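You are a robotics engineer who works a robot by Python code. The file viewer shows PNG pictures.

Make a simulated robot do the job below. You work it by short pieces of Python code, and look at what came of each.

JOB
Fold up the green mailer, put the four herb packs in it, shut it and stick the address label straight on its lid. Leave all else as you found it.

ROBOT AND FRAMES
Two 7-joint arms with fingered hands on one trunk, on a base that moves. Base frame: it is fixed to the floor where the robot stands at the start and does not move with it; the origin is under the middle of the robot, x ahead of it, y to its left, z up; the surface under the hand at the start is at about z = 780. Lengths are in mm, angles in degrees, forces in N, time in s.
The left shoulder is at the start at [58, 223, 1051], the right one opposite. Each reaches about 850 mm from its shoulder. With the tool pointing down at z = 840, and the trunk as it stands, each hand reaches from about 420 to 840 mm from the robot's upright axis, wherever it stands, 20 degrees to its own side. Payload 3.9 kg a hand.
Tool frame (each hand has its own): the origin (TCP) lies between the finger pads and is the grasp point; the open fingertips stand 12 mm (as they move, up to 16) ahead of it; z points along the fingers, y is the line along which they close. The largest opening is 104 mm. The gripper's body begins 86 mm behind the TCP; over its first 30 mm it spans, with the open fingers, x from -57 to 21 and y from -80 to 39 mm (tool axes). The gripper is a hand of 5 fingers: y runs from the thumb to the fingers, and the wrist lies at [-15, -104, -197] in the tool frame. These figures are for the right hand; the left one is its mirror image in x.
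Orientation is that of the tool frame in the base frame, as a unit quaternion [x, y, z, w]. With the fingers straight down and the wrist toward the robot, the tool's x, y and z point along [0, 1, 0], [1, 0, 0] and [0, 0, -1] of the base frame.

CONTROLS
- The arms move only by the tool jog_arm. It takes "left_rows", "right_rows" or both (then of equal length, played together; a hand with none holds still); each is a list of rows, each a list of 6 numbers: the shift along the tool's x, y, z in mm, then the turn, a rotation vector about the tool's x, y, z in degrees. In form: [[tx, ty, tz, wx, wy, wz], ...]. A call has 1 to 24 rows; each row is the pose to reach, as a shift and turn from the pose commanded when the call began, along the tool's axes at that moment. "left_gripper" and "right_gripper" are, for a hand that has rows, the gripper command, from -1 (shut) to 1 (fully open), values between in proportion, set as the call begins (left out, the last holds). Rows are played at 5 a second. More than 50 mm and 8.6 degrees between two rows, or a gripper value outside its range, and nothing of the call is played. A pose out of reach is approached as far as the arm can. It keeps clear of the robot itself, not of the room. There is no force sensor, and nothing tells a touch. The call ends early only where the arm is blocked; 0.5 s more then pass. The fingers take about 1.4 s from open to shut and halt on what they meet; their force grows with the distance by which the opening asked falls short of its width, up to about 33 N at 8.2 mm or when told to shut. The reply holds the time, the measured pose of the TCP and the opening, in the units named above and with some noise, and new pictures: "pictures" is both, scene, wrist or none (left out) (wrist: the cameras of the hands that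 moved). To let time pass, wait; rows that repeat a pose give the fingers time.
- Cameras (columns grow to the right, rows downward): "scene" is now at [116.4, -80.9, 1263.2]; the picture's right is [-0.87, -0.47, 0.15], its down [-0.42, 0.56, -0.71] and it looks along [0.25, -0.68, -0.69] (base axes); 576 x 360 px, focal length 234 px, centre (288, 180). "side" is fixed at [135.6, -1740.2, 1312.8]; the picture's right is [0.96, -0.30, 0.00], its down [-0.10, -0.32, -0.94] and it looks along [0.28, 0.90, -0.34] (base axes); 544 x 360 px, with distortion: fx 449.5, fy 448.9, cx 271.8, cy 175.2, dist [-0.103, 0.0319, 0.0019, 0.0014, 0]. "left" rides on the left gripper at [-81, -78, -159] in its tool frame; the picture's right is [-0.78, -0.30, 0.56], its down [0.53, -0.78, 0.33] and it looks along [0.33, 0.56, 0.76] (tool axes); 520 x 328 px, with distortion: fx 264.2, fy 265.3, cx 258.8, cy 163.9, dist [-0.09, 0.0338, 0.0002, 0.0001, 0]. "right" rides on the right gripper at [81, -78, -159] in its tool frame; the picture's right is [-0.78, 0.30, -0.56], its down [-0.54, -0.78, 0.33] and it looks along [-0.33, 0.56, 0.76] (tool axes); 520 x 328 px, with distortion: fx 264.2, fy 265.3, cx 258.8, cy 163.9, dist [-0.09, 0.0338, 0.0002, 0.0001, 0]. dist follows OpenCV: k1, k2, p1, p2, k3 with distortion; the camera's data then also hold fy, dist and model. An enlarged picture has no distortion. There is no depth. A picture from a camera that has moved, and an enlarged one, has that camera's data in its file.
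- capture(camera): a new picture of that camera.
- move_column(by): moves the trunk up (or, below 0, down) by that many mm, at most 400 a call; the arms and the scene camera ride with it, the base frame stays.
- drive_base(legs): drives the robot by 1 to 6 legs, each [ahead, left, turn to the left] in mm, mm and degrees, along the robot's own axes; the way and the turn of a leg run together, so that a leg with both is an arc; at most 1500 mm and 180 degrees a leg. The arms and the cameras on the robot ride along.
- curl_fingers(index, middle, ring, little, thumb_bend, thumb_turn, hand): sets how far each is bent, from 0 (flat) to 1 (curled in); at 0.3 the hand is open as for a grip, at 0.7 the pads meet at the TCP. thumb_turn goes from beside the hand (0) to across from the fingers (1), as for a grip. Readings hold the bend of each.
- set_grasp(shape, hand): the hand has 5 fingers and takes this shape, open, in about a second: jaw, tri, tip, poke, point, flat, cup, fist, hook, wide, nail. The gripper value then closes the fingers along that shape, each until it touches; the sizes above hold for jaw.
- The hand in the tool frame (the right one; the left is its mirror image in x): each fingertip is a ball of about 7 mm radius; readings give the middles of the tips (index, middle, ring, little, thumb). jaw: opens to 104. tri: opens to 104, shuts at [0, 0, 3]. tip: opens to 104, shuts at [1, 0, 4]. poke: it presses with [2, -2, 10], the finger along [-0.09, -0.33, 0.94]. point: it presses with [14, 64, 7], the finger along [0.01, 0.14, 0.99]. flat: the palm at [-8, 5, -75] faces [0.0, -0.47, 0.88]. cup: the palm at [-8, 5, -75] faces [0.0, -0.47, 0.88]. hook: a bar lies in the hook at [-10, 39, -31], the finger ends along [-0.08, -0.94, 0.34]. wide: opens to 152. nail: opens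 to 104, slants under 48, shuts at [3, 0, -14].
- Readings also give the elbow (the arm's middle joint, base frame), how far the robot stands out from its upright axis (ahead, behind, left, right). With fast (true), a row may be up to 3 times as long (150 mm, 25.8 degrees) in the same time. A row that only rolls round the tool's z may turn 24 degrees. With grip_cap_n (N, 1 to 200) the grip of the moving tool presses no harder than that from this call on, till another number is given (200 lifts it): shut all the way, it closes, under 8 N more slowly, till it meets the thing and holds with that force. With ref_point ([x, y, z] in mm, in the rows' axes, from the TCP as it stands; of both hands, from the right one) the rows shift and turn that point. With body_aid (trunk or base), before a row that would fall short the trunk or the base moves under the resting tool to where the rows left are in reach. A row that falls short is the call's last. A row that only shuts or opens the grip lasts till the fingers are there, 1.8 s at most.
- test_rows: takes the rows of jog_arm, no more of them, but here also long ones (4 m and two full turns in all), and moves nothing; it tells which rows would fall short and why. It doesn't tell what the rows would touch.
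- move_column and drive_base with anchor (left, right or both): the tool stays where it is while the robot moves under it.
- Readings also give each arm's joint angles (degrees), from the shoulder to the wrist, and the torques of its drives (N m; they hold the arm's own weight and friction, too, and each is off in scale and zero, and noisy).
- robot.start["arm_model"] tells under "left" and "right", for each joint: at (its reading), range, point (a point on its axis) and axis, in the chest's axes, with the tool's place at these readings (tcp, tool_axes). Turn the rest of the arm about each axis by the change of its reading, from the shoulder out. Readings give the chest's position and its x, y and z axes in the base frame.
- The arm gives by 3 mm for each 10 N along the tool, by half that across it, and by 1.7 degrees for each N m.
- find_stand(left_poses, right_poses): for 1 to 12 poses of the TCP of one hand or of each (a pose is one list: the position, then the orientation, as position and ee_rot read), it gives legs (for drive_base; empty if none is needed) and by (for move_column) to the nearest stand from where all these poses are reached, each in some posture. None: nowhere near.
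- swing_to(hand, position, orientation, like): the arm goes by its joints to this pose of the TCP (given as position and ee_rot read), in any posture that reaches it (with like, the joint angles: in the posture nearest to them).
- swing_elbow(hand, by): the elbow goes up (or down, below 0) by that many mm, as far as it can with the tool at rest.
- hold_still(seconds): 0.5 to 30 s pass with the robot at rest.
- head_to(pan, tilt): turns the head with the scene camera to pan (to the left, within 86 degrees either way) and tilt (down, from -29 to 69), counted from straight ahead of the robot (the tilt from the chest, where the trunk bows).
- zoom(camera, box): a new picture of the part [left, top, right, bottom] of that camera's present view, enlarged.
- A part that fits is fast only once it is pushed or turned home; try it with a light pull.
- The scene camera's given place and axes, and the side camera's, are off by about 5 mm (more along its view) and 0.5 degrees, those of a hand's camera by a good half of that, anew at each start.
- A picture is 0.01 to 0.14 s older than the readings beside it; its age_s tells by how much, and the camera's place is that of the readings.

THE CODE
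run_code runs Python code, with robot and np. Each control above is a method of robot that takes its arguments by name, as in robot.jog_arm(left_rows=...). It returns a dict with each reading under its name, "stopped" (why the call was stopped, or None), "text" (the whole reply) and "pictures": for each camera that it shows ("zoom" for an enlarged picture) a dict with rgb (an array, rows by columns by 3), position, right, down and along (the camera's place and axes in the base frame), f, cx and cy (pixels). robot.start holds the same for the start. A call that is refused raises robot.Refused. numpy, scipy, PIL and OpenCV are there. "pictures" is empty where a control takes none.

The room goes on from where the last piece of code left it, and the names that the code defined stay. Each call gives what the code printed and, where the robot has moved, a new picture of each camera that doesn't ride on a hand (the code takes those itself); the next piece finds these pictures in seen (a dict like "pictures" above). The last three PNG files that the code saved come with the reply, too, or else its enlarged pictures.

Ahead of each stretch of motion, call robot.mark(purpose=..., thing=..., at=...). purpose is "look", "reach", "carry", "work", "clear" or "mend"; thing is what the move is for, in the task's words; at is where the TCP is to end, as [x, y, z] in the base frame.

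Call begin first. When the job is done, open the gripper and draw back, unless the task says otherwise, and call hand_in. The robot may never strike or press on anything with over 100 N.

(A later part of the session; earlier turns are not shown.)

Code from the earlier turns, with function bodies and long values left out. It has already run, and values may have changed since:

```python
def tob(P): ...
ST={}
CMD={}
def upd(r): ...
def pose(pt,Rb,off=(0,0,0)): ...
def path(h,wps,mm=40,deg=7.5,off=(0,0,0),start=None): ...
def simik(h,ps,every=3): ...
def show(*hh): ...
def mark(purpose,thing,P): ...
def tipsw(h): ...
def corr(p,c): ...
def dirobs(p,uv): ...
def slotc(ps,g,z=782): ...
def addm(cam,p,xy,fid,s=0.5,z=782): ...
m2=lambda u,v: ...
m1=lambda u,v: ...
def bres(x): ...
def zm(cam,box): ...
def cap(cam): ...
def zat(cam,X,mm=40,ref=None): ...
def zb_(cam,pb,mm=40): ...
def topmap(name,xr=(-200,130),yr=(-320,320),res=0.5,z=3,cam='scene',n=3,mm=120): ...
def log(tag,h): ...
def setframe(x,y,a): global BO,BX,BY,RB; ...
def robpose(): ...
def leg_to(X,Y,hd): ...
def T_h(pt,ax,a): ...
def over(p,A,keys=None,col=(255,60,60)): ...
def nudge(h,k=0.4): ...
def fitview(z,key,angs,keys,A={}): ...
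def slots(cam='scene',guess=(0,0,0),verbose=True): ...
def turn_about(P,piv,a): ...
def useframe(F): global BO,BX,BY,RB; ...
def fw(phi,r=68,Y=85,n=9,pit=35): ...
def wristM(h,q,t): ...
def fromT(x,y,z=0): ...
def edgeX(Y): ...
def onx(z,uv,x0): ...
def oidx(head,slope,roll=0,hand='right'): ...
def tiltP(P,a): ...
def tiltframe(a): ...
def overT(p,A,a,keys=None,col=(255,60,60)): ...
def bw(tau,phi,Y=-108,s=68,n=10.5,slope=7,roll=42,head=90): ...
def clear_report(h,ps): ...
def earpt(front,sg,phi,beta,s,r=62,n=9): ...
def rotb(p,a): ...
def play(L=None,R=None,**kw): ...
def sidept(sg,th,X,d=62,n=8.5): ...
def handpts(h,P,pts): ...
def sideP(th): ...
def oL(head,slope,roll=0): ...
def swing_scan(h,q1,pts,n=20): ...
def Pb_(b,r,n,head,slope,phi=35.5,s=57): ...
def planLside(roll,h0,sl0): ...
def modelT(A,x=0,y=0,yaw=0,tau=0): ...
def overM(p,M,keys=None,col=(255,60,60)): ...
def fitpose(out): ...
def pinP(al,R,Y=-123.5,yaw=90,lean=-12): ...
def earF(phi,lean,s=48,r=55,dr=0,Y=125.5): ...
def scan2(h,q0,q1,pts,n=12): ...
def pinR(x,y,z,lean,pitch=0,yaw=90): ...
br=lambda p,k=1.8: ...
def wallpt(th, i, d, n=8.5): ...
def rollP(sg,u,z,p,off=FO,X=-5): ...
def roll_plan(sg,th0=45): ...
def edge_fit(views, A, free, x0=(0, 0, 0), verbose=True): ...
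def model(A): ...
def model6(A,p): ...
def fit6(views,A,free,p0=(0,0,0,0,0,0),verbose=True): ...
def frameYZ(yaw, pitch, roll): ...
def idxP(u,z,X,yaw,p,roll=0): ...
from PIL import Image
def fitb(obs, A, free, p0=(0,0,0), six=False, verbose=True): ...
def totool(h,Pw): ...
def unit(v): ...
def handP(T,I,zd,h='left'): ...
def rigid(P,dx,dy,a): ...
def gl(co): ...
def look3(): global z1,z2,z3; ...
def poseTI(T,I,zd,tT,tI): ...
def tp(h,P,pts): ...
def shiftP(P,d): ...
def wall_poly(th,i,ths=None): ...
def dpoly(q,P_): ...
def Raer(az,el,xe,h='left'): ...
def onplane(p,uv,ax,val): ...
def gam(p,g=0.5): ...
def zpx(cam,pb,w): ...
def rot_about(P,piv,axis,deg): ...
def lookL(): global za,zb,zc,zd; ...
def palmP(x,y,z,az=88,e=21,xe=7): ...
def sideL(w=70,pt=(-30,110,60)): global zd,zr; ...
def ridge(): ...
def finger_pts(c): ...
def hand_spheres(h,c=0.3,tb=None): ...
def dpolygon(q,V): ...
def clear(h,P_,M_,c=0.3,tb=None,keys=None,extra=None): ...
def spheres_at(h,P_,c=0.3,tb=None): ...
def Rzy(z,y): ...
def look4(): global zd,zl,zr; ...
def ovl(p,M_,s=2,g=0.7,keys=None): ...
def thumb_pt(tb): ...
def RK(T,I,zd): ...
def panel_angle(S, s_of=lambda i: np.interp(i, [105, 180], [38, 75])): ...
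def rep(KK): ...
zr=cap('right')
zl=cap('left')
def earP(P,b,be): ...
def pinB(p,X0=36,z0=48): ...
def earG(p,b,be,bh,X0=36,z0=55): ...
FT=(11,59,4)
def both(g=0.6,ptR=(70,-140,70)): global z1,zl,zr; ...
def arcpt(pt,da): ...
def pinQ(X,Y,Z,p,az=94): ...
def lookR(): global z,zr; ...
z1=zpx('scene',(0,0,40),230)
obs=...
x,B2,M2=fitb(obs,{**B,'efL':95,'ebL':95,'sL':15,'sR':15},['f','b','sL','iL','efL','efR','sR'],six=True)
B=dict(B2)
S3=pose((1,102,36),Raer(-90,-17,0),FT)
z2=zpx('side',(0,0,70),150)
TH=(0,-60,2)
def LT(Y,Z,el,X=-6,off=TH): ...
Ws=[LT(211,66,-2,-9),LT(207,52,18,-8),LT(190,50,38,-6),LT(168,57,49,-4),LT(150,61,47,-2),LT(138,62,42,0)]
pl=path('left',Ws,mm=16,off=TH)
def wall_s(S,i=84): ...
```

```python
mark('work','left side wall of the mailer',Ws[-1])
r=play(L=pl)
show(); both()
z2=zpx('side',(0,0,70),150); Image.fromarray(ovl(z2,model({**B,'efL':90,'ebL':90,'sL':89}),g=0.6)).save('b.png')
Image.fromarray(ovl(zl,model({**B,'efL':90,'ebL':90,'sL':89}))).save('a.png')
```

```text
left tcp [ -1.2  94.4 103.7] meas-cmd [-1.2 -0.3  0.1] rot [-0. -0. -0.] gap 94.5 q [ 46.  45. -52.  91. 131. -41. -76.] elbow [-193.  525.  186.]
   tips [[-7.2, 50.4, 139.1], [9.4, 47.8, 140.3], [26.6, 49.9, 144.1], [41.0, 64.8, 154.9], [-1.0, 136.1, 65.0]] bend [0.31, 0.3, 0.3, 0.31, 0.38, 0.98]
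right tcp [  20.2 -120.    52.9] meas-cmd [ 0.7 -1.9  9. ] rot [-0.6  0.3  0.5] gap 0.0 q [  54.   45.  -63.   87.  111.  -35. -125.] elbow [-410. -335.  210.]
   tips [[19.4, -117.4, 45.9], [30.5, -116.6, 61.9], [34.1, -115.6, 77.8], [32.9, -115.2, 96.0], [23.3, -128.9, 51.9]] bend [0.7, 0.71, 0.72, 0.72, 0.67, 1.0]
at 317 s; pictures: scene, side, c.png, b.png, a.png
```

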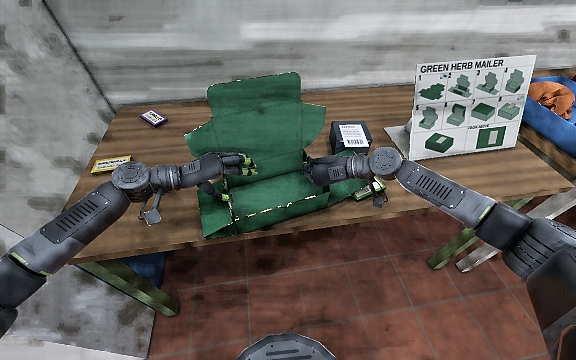

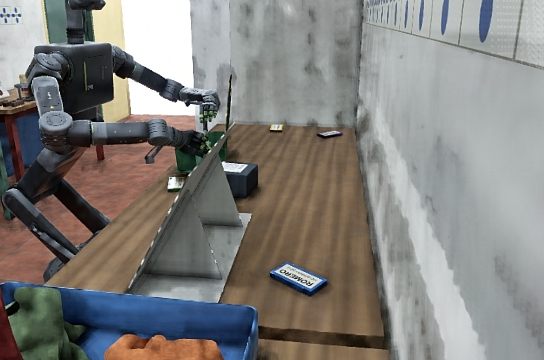

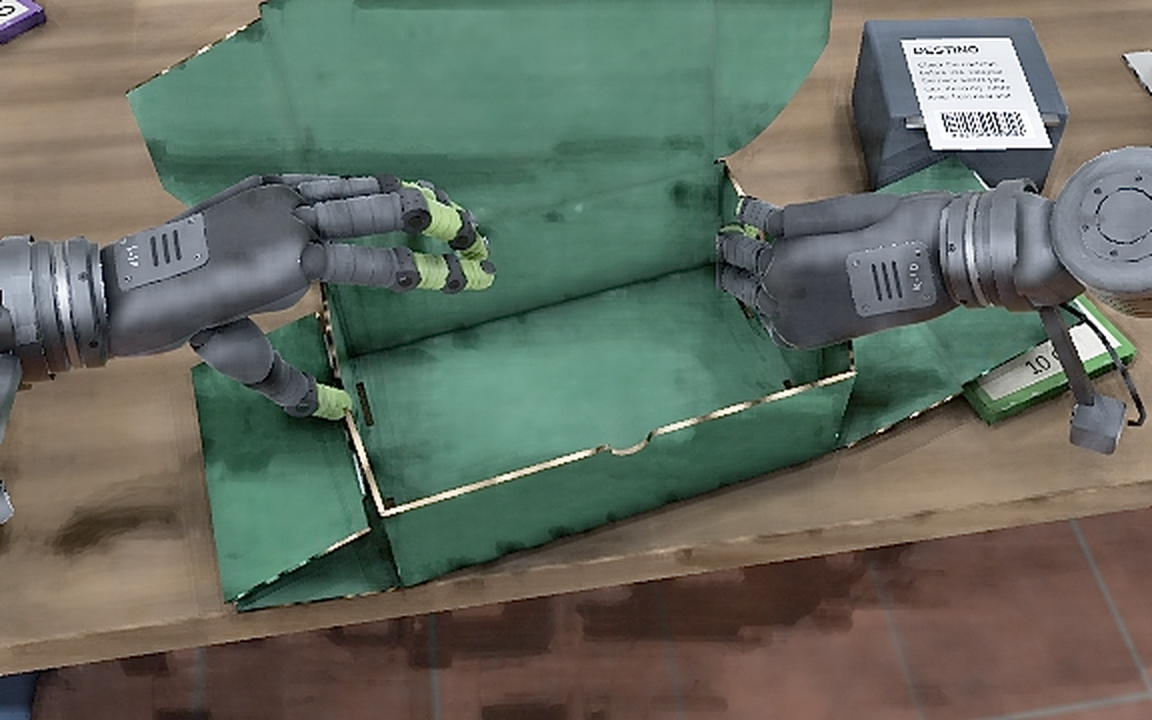

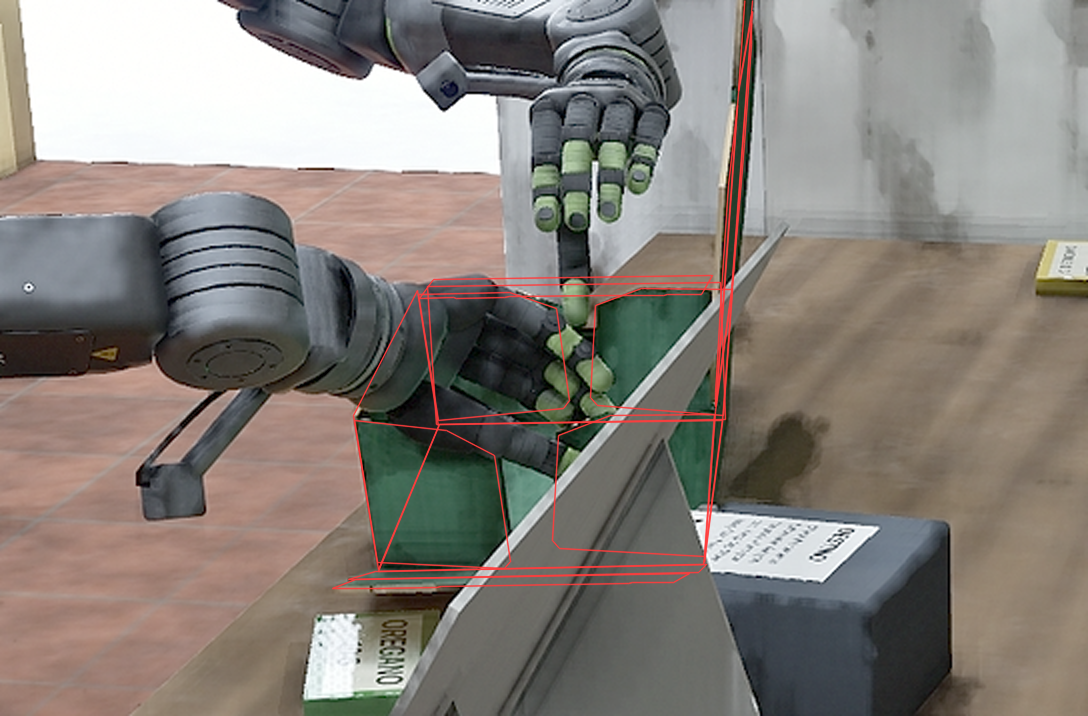

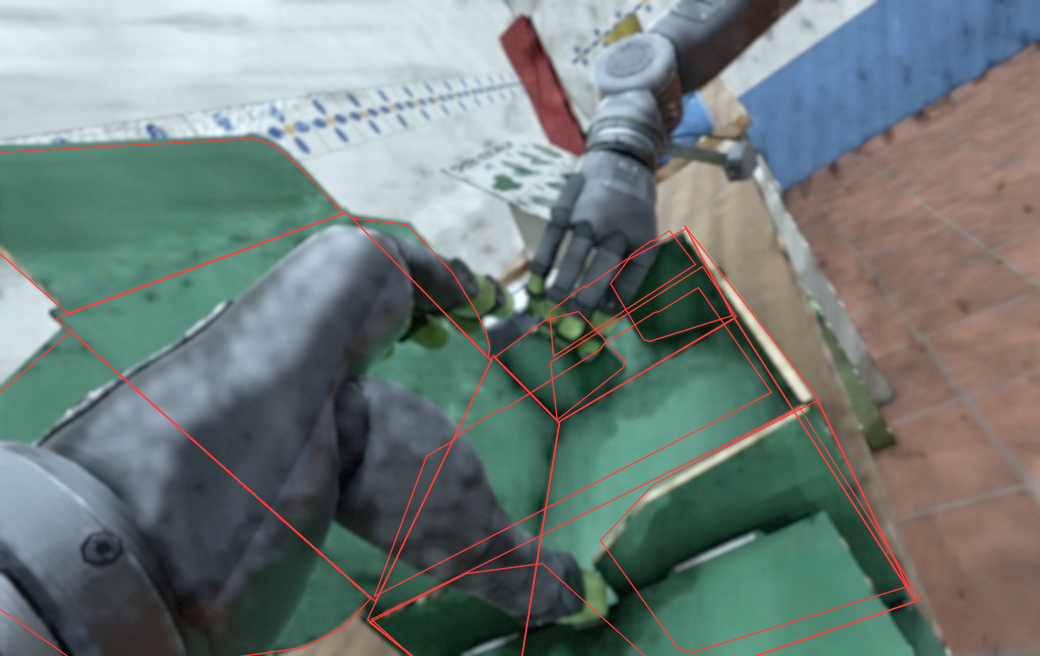

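```python
Wb=[LT(165,82,44,0),LT(205,78,46,0),LT(236,48,50,0)]
mark('mend','left side wall of the mailer',Wb[-1])
r=play(L=path('left',Wb,mm=30,off=TH))
show(); both()
z=zpx('scene',(-20,170,40),110); Image.fromarray(gam(z,0.6)).resize((1152,720),Image.LANCZOS).save('b.png')
```

```text
left tcp [  0.  198.8  96.6] meas-cmd [ 0.  -0.1  1.4] rot [ 0.2  0.1 -0.1] gap 96.9 q [ 29.  50. -32.  86. 143. -58. -91.] elbow [-246.  565.  173.]
   tips [[-6.0, 160.1, 137.7], [10.6, 157.6, 139.2], [27.8, 160.1, 142.6], [42.2, 176.4, 151.2], [0.1, 235.9, 50.5]] bend [0.31, 0.3, 0.3, 0.31, 0.34, 0.97]
right tcp [  20.1 -119.8   52.9] meas-cmd [ 0.6 -1.8  9. ] rot [-0.6  0.3  0.5] gap 0.0 q [  54.   44.  -63.   87.  111.  -35. -125.] elbow [-410. -333.  209.]
   tips [[19.4, -117.2, 45.9], [30.5, -116.4, 61.9], [34.0, -115.4, 77.8], [32.8, -115.0, 96.0], [23.3, -128.7, 51.9]] bend [0.7, 0.71, 0.72, 0.72, 0.67, 1.0]
at 322 s; pictures: scene, side, a.png, c.png, b.png
```

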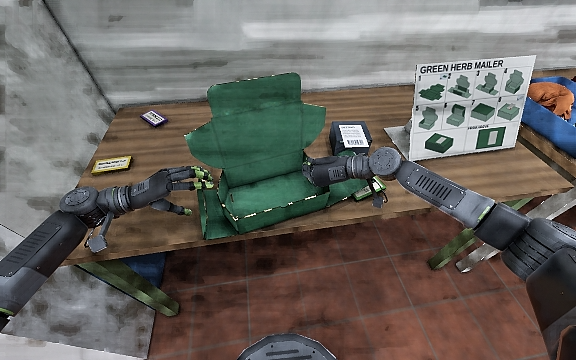

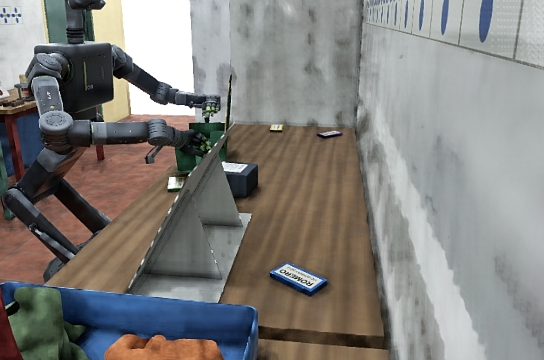

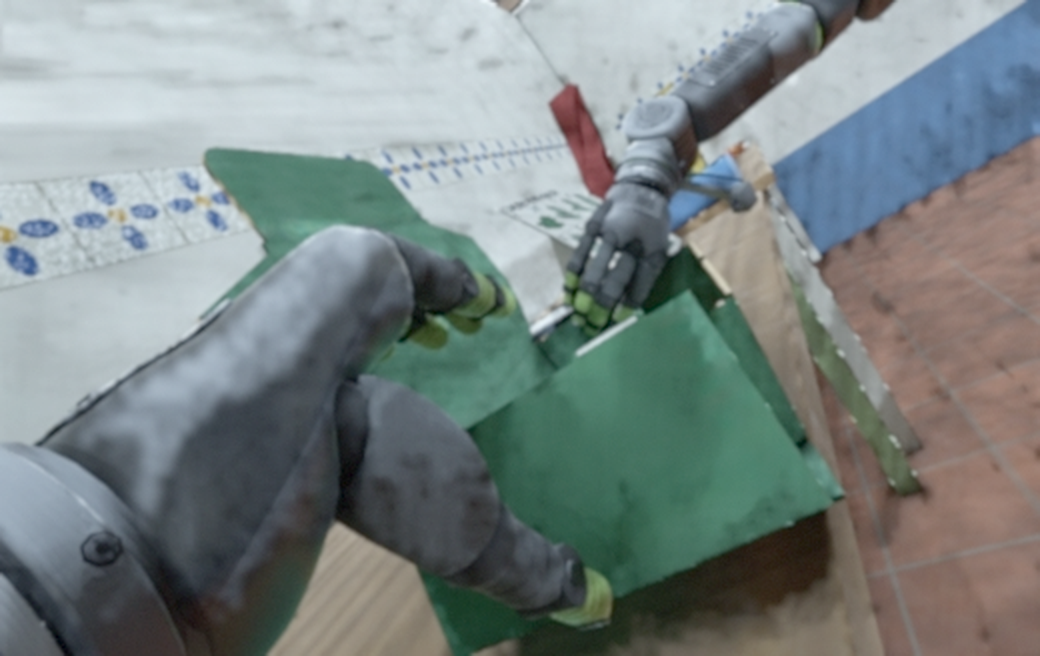

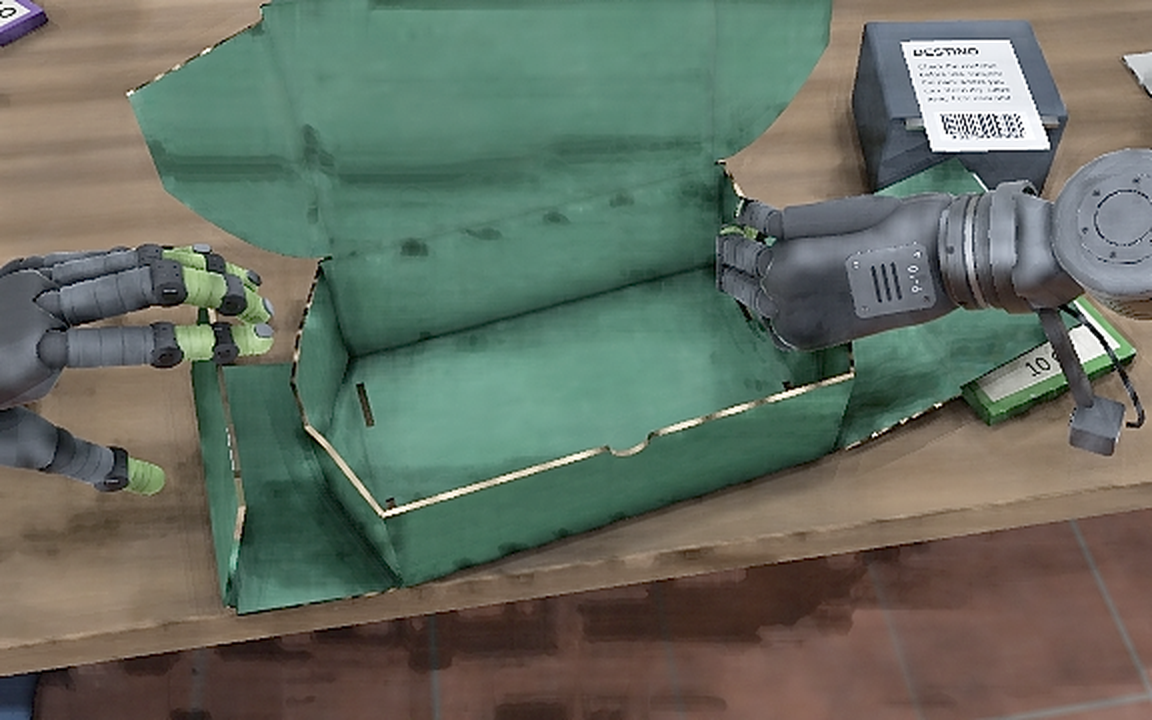

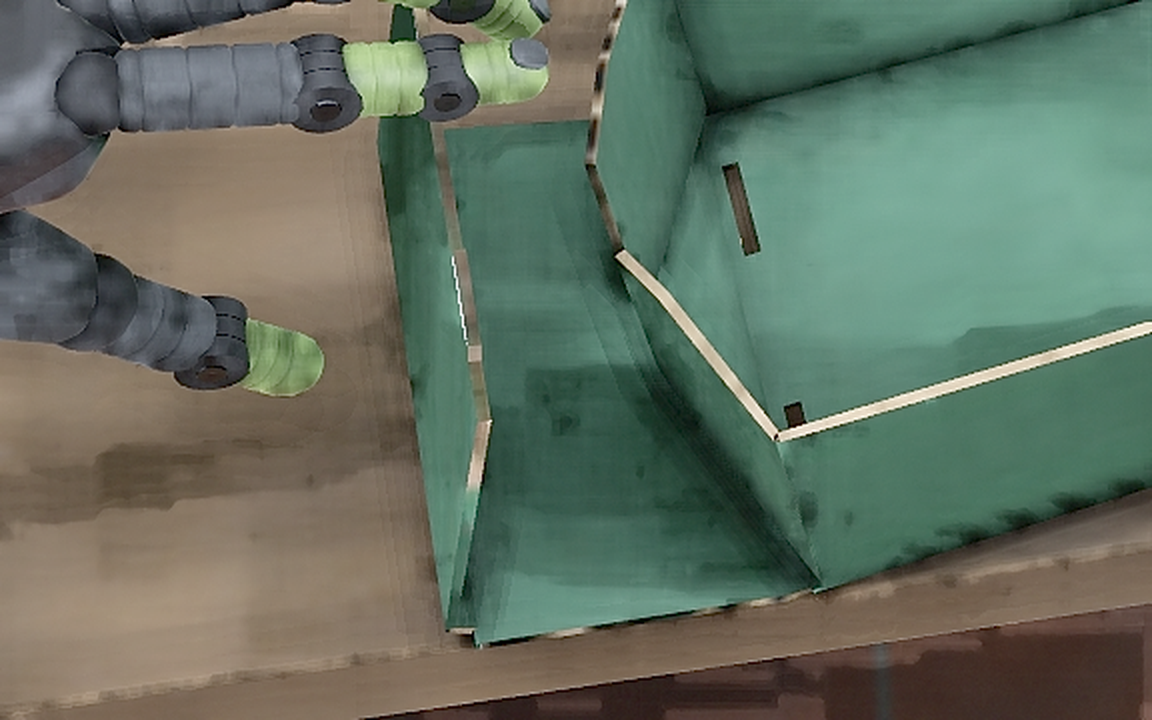

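```python
obs=[(z1,'f',1,(853,375)),(z1,'f',2,(385,515)),(z1,'f',0,(835,448)),(z1,'f',3,(403,585)),(z1,'b',1,(721,162)),(z1,'b',2,(322,260)),(z1,'b',3,(350,357)),(z1,'dL',5,(129,94)),
(z,'f',2,(779,437)),(z,'f',3,(819,588)),(z,'b',3,(708,110)),(z,'slot',0,(730,166)),(z,'slot',2,(753,252)),(z,'efL',3,(621,254)),(z,'efL',4,(665,297)),(z,'ebL',4,(591,163)),(z,'sL',3,(478,644)),(z,'iL',11,(487,421)),(z,'iL',0,(452,628)),
(zl,'iL',11,(690,291)),(zl,'sL',3,(843,497)),(zl,'iL',1,(455,652)),(zl,'f',3,(806,442)),(zl,'f',2,(731,295))]
x,B2,M2=fitb(obs,{**B,'efL':70,'ebL':70,'sL':14,'iL':88},['f','b','sL','iL','efL','ebL'],six=True)
Image.fromarray(ovl(zl,M2)).save('a.png');Image.fromarray(ovl(z,M2)).save('c.png')
for k in('efL','ebL','sL'): print(k,M2[k].round().tolist())
print(M2['iL'][[0,1,2,11]].round())
```

```text
pose [ 1.2 -0.3 -0.5 -0.8 -0.2 -0.3] {'f': np.float64(85.3), 'b': np.float64(84.2), 'sL': np.float64(15.8), 'iL': np.float64(93.5), 'efL': np.float64(70.4), 'ebL': np.float64(64.9)}
res [[0.6, -0.3], [-1.4, 0.4], [-3.0, 1.7], [1.1, -0.3], [2.3, 0.2], [-1.8, 1.5], [-1.2, 1.7], [-0.3, 0.7], [-0.7, 0.4], [1.3, -1.5], [-0.9, 1.0], [0.1, -1.1], [-0.0, -0.7], [0.3, 0.2], [0.0, 0.6], [0.1, -28.9], [0.6, 0.9], [-0.0, 0.0], [1.5, -0.7], [-0.7, -0.0], [-0.0, 1.1], [0.6, -1.0], [-0.3, -0.1], [-1.1, -0.9]]
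efL [[-79.0, 126.0, 3.0], [-11.0, 150.0, 9.0], [-8.0, 151.0, 13.0], [-12.0, 151.0, 68.0], [-37.0, 143.0, 78.0], [-86.0, 126.0, 78.0]]
ebL [[84.0, 124.0, 4.0], [19.0, 156.0, 10.0], [16.0, 158.0, 15.0], [21.0, 158.0, 69.0], [45.0, 147.0, 79.0], [92.0, 125.0, 79.0]]
sL [[-81.0, 128.0, -0.0], [85.0, 127.0, 0.0], [86.0, 205.0, 22.0], [-80.0, 207.0, 22.0]]
[[-76. 210.  28.]
 [ 82. 209.  28.]
 [ 79. 183. 103.]
 [-74. 184. 103.]]
at 322 s; pictures: a.png, c.png
```

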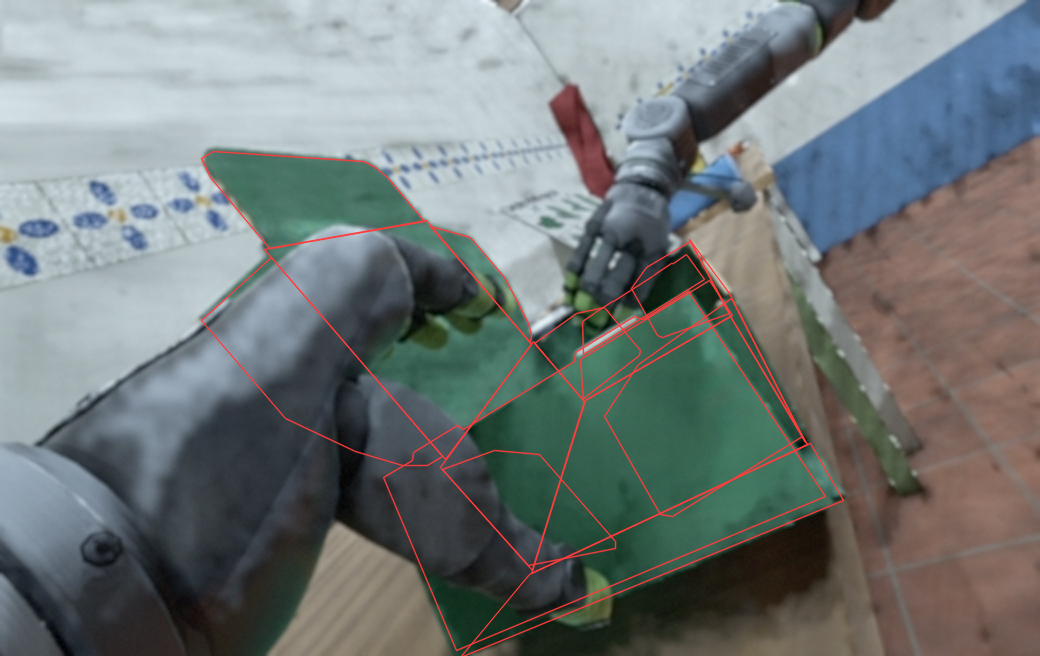

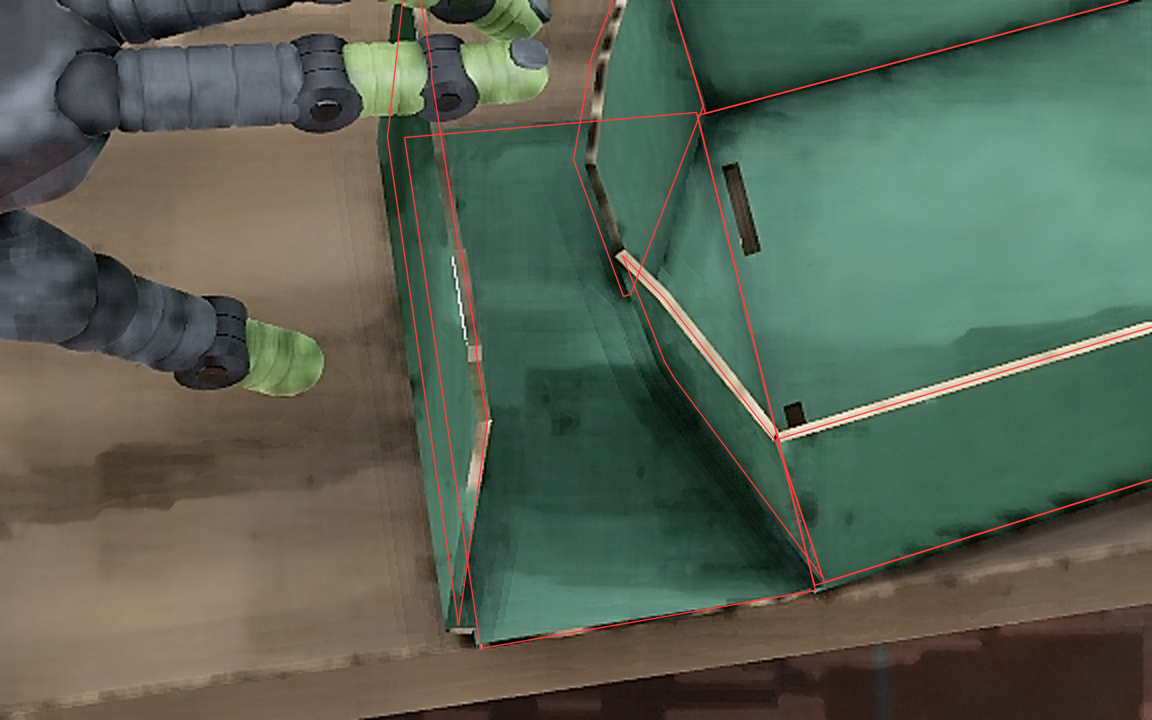

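```python
setframe(x[0],x[1],x[2]); B=dict(B2); B['ebL']=70; M=model(B)
T66=(0,-13,3)
def thY(s,h=72,o=9): a=np.radians(s); return 128+h*np.cos(a)+o*np.sin(a),1.5+h*np.sin(a)-o*np.cos(a)
def i_from(S,s,i0=93):
    for i in np.arange(i0,190,1.0):
        W=wall_poly(s,i); a=np.array([128-W[2][0],W[2][1]]); n=np.array([np.sin(np.radians(s+i)),-np.cos(np.radians(s+i))]); d=np.array([np.cos(np.radians(s+i)),np.sin(np.radians(s+i))])
        q=S[:24,1:3]-a; al=q@d; nn=q@n; ok=(al>0)&(al<84)
        if np.where(ok,nn-S[:24,3]-1.5,99).min()>=0: return i,np.round(a+81.5*d)
prof=[(16,72,43),(20,72,45),(24,72,50),(28,72,54),(35,72,55),(45,71,54),(57,69,50),(70,67,43),(80,66,36),(89,65,28)]
for s,h,el in prof:
    P=LT(*thY(s,h),el,-4,T66); S=spheres_at('left',P,0.28,0.66)
    print(s,el,'thumb',S[24,1:3].round(),'finger',S[11,1:3].round(),i_from(S,s),'wrist',S[-3,1:3].round(),'cam',S[-2,:3].round(),'thumb low',(S[24:29,2]-S[24:29,3]).round())
pl=[LT(262,20,44,-4,T66),LT(225,14,43,-4,T66)]+[LT(*thY(s,h),el,-4,T66) for s,h,el in prof]
simik('left',path('left',pl,off=T66),2)
```

```text
16 43 thumb [200.  13.] finger [146.  65.] (np.float64(143.0), array([131.,  60.])) wrist [403.  97.] cam [-89. 368.  89.] thumb low [ 5.  9. 15. 25. 45.]
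20 45 thumb [199.  18.] finger [147.  72.] (np.float64(137.0), array([130.,  68.])) wrist [405.  95.] cam [-89. 370.  88.] thumb low [10. 13. 19. 28. 48.]
24 50 thumb [198.  22.] finger [151.  81.] (np.float64(127.0), array([131.,  81.])) wrist [409.  81.] cam [-89. 374.  78.] thumb low [15. 17. 21. 28. 46.]
28 54 thumb [196.  27.] finger [153.  89.] (np.float64(119.0), array([132.,  91.])) wrist [411.  71.] cam [-89. 376.  70.] thumb low [20. 20. 23. 29. 46.]
35 55 thumb [192.  35.] finger [151.  98.] (np.float64(110.0), array([128., 102.])) wrist [408.  76.] cam [-89. 373.  75.] thumb low [28. 28. 30. 36. 52.]
45 54 thumb [185.  45.] finger [142. 107.] (np.float64(101.0), array([117., 112.])) wrist [400.  89.] cam [-89. 365.  88.] thumb low [38. 38. 41. 47. 64.]
57 50 thumb [173.  54.] finger [127. 113.] (np.float64(93.0), array([100., 117.])) wrist [385. 113.] cam [-89. 350. 110.] thumb low [47. 48. 53. 60. 78.]
70 43 thumb [160.  61.] finger [106. 114.] (np.float64(93.0), array([ 75., 108.])) wrist [362. 146.] cam [-89. 328. 138.] thumb low [54. 58. 64. 74. 94.]
80 36 thumb [149.  65.] finger [ 89. 110.] (np.float64(93.0), array([57., 97.])) wrist [340. 173.] cam [-89. 306. 162.] thumb low [ 57.  64.  72.  84. 106.]
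89 28 thumb [138.  66.] finger [ 73. 103.] (np.float64(93.0), array([43., 85.])) wrist [312. 200.] cam [-89. 281. 184.] thumb low [ 59.  67.  78.  92. 115.]
0 [ 28.  51. -32.  83. 142. -60. -93.] 0.0 elbow [-259.  568.  168.] wrist [ 10. 434. 128.]
2 [ 26.  52. -33.  77. 141. -65. -98.] 0.0 elbow [-264.  573.  169.] wrist [ 11. 467. 101.]
4 [ 30.  46. -37.  80. 136. -57. -94.] 0.0 elbow [-250.  546.  154.] wrist [ 11. 403.  97.]
6 [ 28.  44. -34.  77. 141. -61. -99.] 0.0 elbow [-256.  538.  142.] wrist [ 11. 410.  81.]
8 [  27.   42.  -31.   76.  144.  -63. -101.] 0.0 elbow [-259.  532.  135.] wrist [ 11. 409.  75.]
10 [ 30.  44. -35.  83. 139. -56. -93.] 0.0 elbow [-248.  538.  148.] wrist [ 11. 385. 113.]
12 [ 41.  47. -46.  90. 124. -48. -73.] 0.0 elbow [-216.  540.  182.] wrist [ 11. 340. 173.]
14 [ 49.  47. -53.  93. 114. -47. -61.] 0.0 elbow [-196.  534.  201.] wrist [ 11. 313. 200.]
at 322 s; pictures: none, as the robot has not moved
```

```python
prof=[(16,72,43),(20,72,45),(24,72,49),(28,72,52),(35,72,55),(45,71,54),(57,69,50),(70,67,43),(80,66,36),(89,65,28)]
PP=[LT(*thY(s,h),el,-4,T66) for s,h,el in prof]
mark('work','left side wall of the mailer',PP[4])
upd(robot.curl_fingers(index=0.28,middle=0.28,ring=0.28,little=0.28,thumb_bend=0.66,hand='left'))
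pl=path('left',[LT(258,62,47,-3,T66),LT(258,22,44,-4,T66),LT(228,14,43,-4,T66)],mm=30,off=T66)
pl+=path('left',PP[:1],mm=14,off=T66,start=pl[-1])
r=play(L=pl)
show('left')
def lookW():
    global z,zl,z2
    z=zpx('scene',(-20,140,50),120); Image.fromarray(gam(z,0.6)).resize((1152,720),Image.LANCZOS).save('b.png')
    zl=cap('left'); Image.fromarray(gam(zl,0.6)).resize((1040,656),Image.LANCZOS).save('a.png')
    z2=zpx('side',(0,60,70),110); Image.fromarray(gam(z2,0.6)).resize((1088,720),Image.LANCZOS).save('c.png')
lookW()
```

```text
left tcp [ -3.3 190.9  23.8] meas-cmd [ 0.7 -1.3  0. ] rot [-0.3 -0.2  0.1] gap 59.9 q [ 29.  46. -36.  80. 136. -58. -94.] elbow [-251.  540.  154.]
   tips [[-10.2, 145.8, 64.4], [6.7, 143.1, 64.1], [24.5, 145.8, 67.3], [39.4, 162.7, 78.8], [-9.2, 198.9, 10.9]] bend [0.28, 0.28, 0.28, 0.29, 0.67, 0.97]
at 326 s; pictures: scene, side, b.png, a.png, c.png
```

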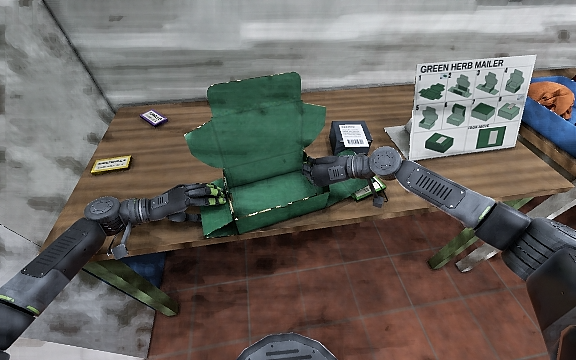

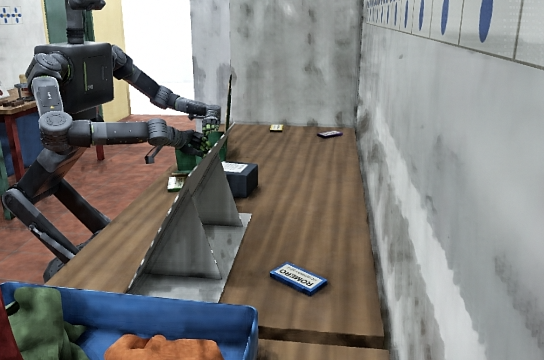

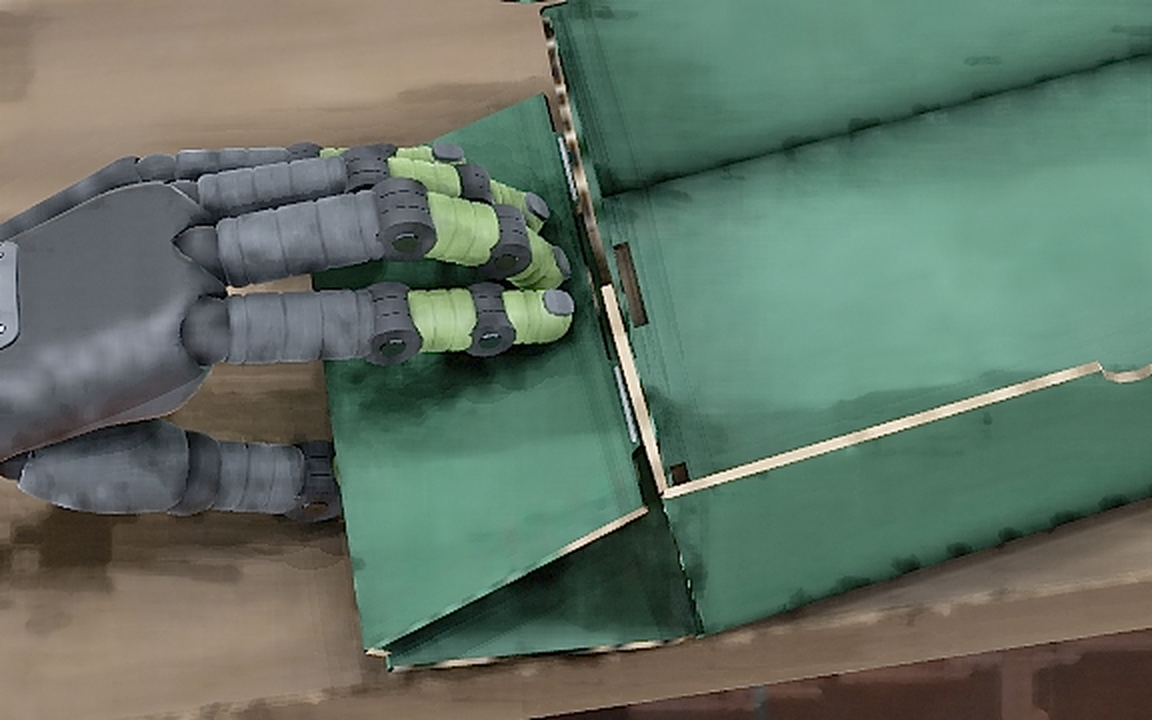

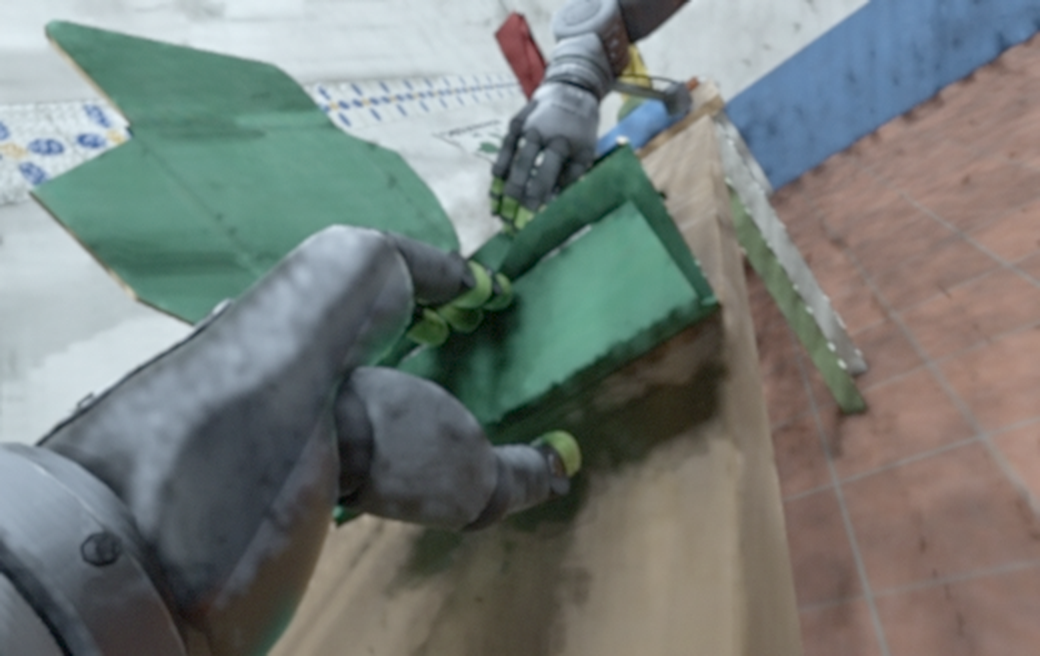

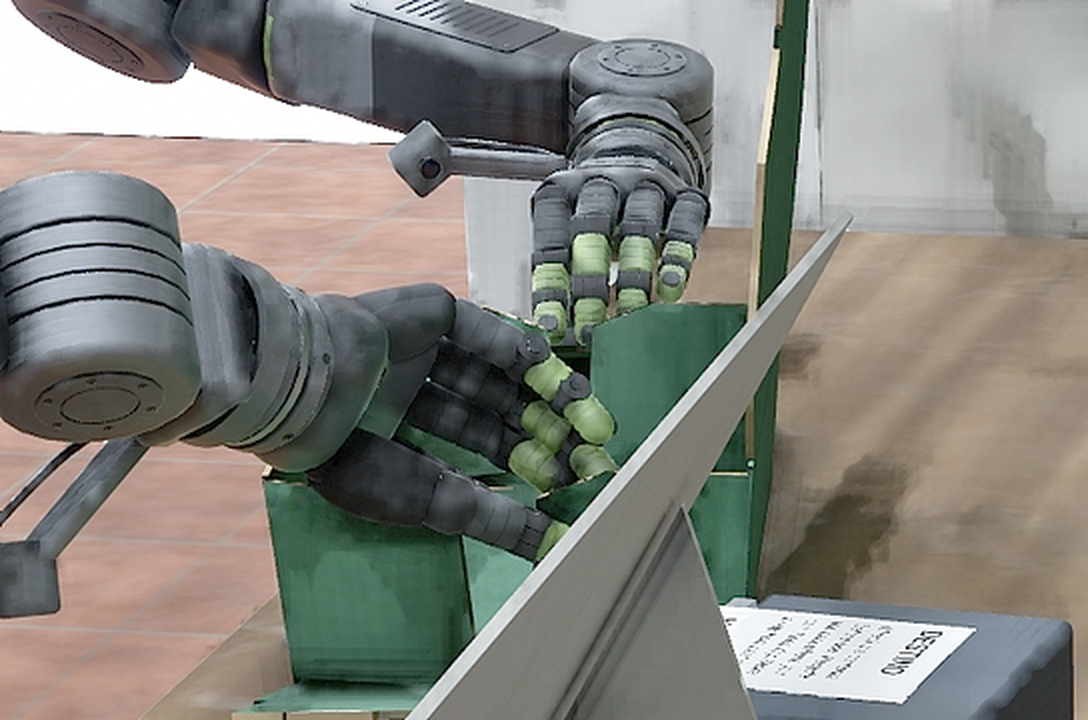

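```python
PP[1]=LT(*thY(20,72),46.5,-4,T66); PP[2]=LT(*thY(24,72),50,-4,T66); PP[3]=LT(*thY(28,72),53,-4,T66)
r=play(L=PP[1:7])
show(); lookW()
```

```text
left tcp [ -2.5 166.9  64.7] meas-cmd [ 1.5 -0.2 -1.7] rot [-0.1  0.1  0.1] gap 47.6 q [ 28.  43. -31.  82. 137. -58. -92.] elbow [-253.  529.  144.]
   tips [[-8.7, 126.5, 109.5], [8.3, 124.5, 109.5], [25.6, 127.2, 113.1], [40.4, 145.4, 122.4], [-7.2, 169.1, 65.3]] bend [0.28, 0.28, 0.28, 0.29, 0.81, 1.0]
right tcp [  19.5 -119.    53.3] meas-cmd [ 0.2 -1.5  9.4] rot [-0.3  0.1  0.5] gap 0.0 q [  53.   45.  -63.   87.  112.  -35. -125.] elbow [-408. -336.  207.]
   tips [[18.8, -116.3, 46.4], [29.3, -117.1, 61.8], [33.6, -115.9, 77.6], [32.0, -114.3, 96.5], [22.8, -127.9, 52.2]] bend [0.7, 0.71, 0.72, 0.72, 0.67, 1.0]
at 328 s; pictures: scene, side, b.png, a.png, c.png
```

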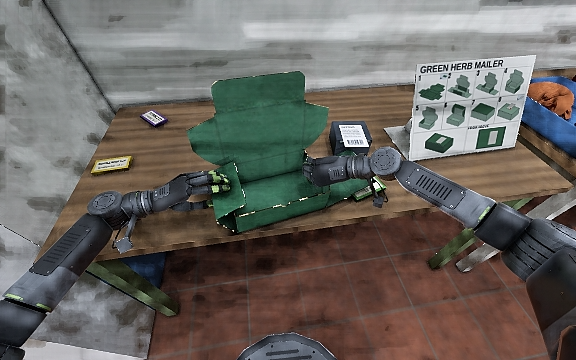

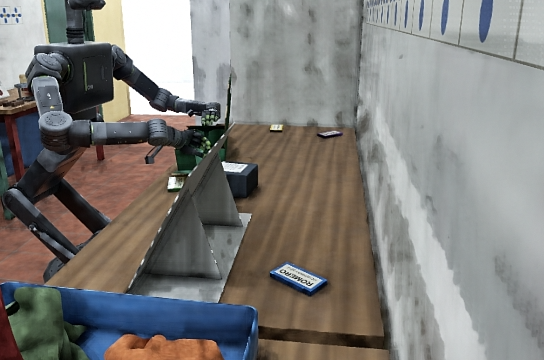

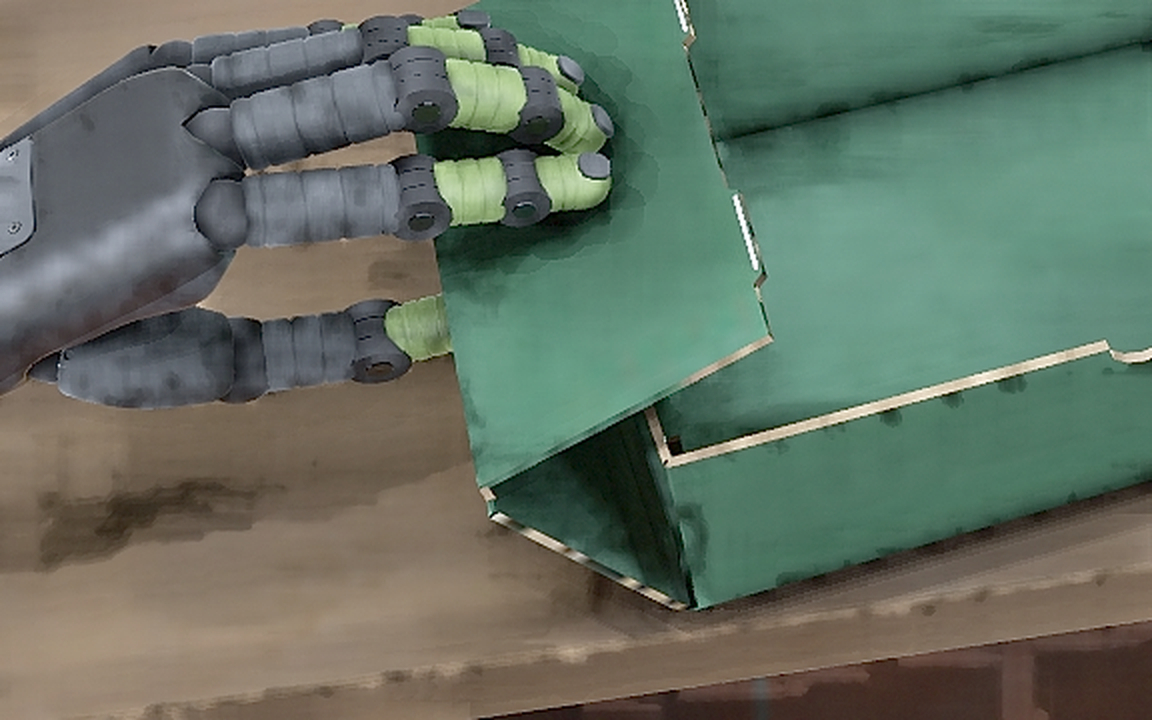

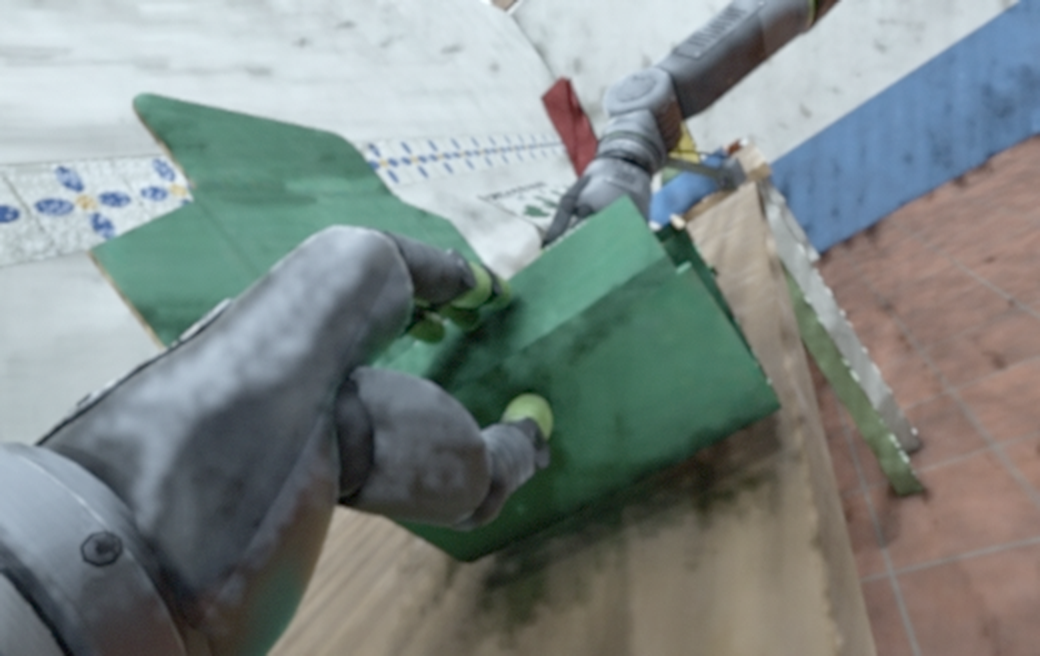

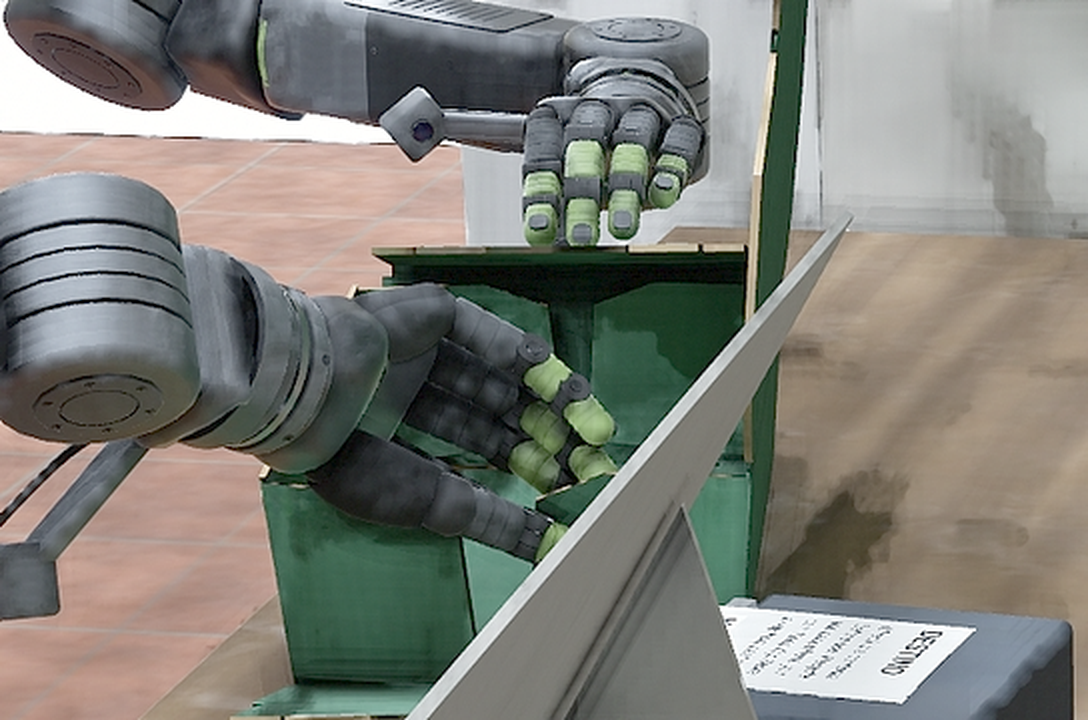

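```python
z1=zpx('scene',(0,0,40),230); Image.fromarray(gam(z1,0.65)).resize((1152,720),Image.LANCZOS).save('c.png')
zr=cap('right'); Image.fromarray(gam(zr,0.5)).resize((1040,656),Image.LANCZOS).save('b.png')
print(ST['left_fingertips'])
```

```text
[[-6.4, 60.2, 2.2], [10.6, 61.6, 3.8], [27.9, 62.6, -0.6], [42.8, 58.2, -20.5], [-4.7, -1.0, -2.1]]
at 328 s; pictures: c.png, b.png
```

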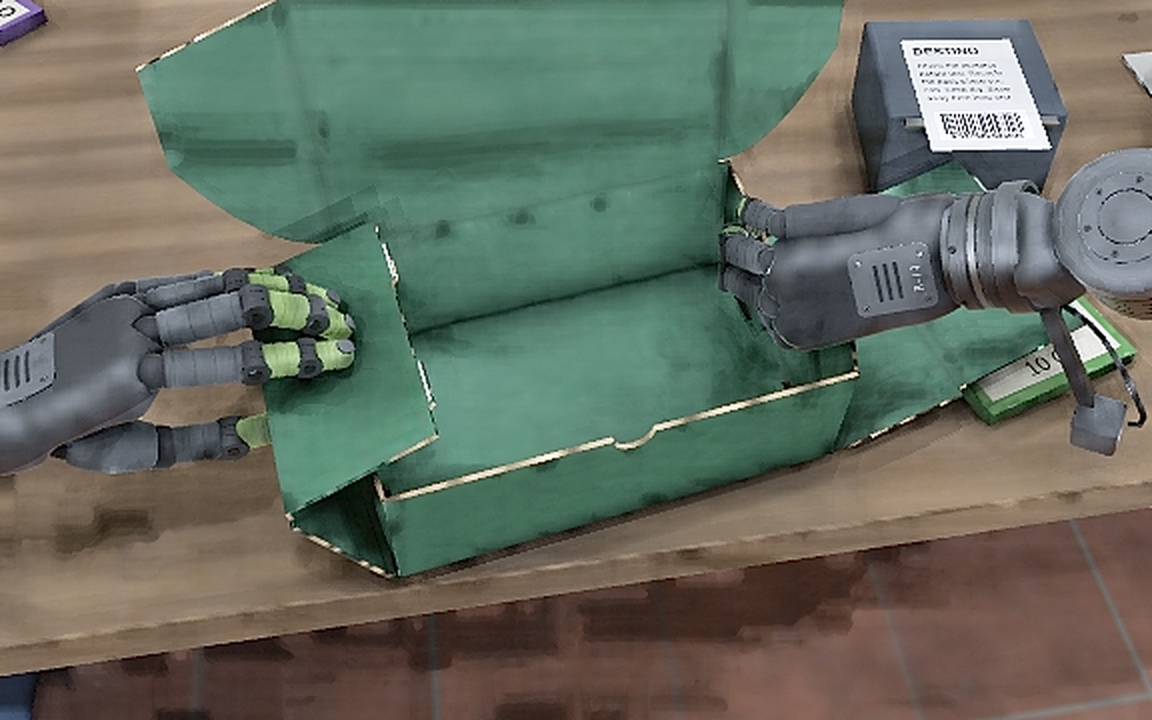

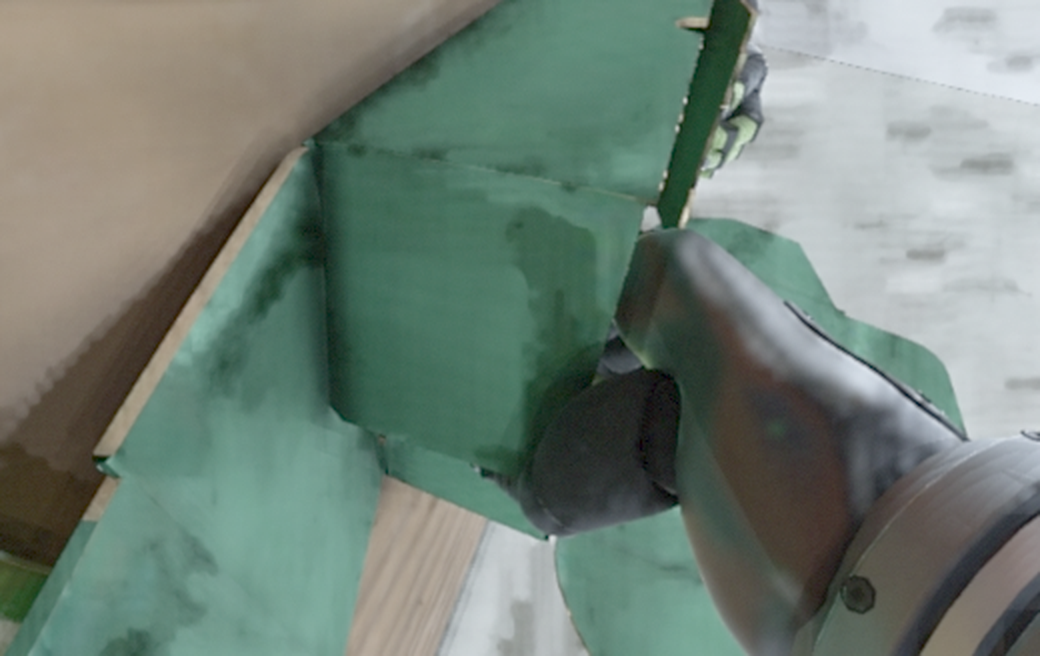

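```python
obs=[(z1,'f',1,(857,374)),(z1,'f',2,(384,501)),(z1,'f',0,(836,447)),(z1,'f',3,(399,576)),(z1,'b',1,(727,161)),(z1,'dL',5,(138,70)),(z1,'iL',11,(437,437)),(z1,'iL',2,(377,225)),(z1,'sL',3,(290,528)),
(z,'f',2,(668,464)),(z,'f',3,(697,607)),(z,'sL',3,(490,515)),(z,'iL',11,(771,339)),(z,'sL',0,(690,606)),
(zl,'iL',11,(627,196)),(zl,'sL',0,(780,405)),(zl,'sL',1,(468,560)),(zl,'sL',3,(688,264)),(zl,'dL',5,(92,252)),
(zr,'f',1,(657,205)),(zr,'f',0,(312,143)),(zr,'sR',3,(97,460))]
x,B2,M2=fitb(obs,{**B,'efL':88,'ebL':88,'sL':60,'iL':100},['f','b','sL','iL','sR'],six=True)
Image.fromarray(ovl(z2,M2)).save('a.png');Image.fromarray(ovl(z1,M2)).save('c.png')
print(M2['sL'].round(1))
```

```text
pose [0.6 0.5 0.  3.8 0.3 2.2] {'f': np.float64(84.6), 'b': np.float64(84.5), 'sL': np.float64(58.7), 'iL': np.float64(101.8), 'sR': np.float64(15.4)}
res [[0.8, -1.1], [0.1, 0.2], [-4.6, 1.6], [0.9, -1.3], [0.4, 0.3], [-0.3, 0.0], [1.5, -0.6], [-1.0, -1.7], [-0.1, 0.7], [-0.0, -0.3], [0.7, -1.5], [-0.8, 0.5], [1.1, -0.5], [0.5, 0.8], [0.5, 0.6], [0.0, -1.5], [0.3, 0.6], [0.7, 1.2], [-0.2, 0.0], [0.1, -0.6], [0.9, 0.1], [0.1, -1.2]]
[[-82.5 128.3  10.5]
 [ 83.5 128.4   9.8]
 [ 83.8 168.1  81. ]
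 [-82.2 168.   81.7]]
at 328 s; pictures: a.png, c.png
```

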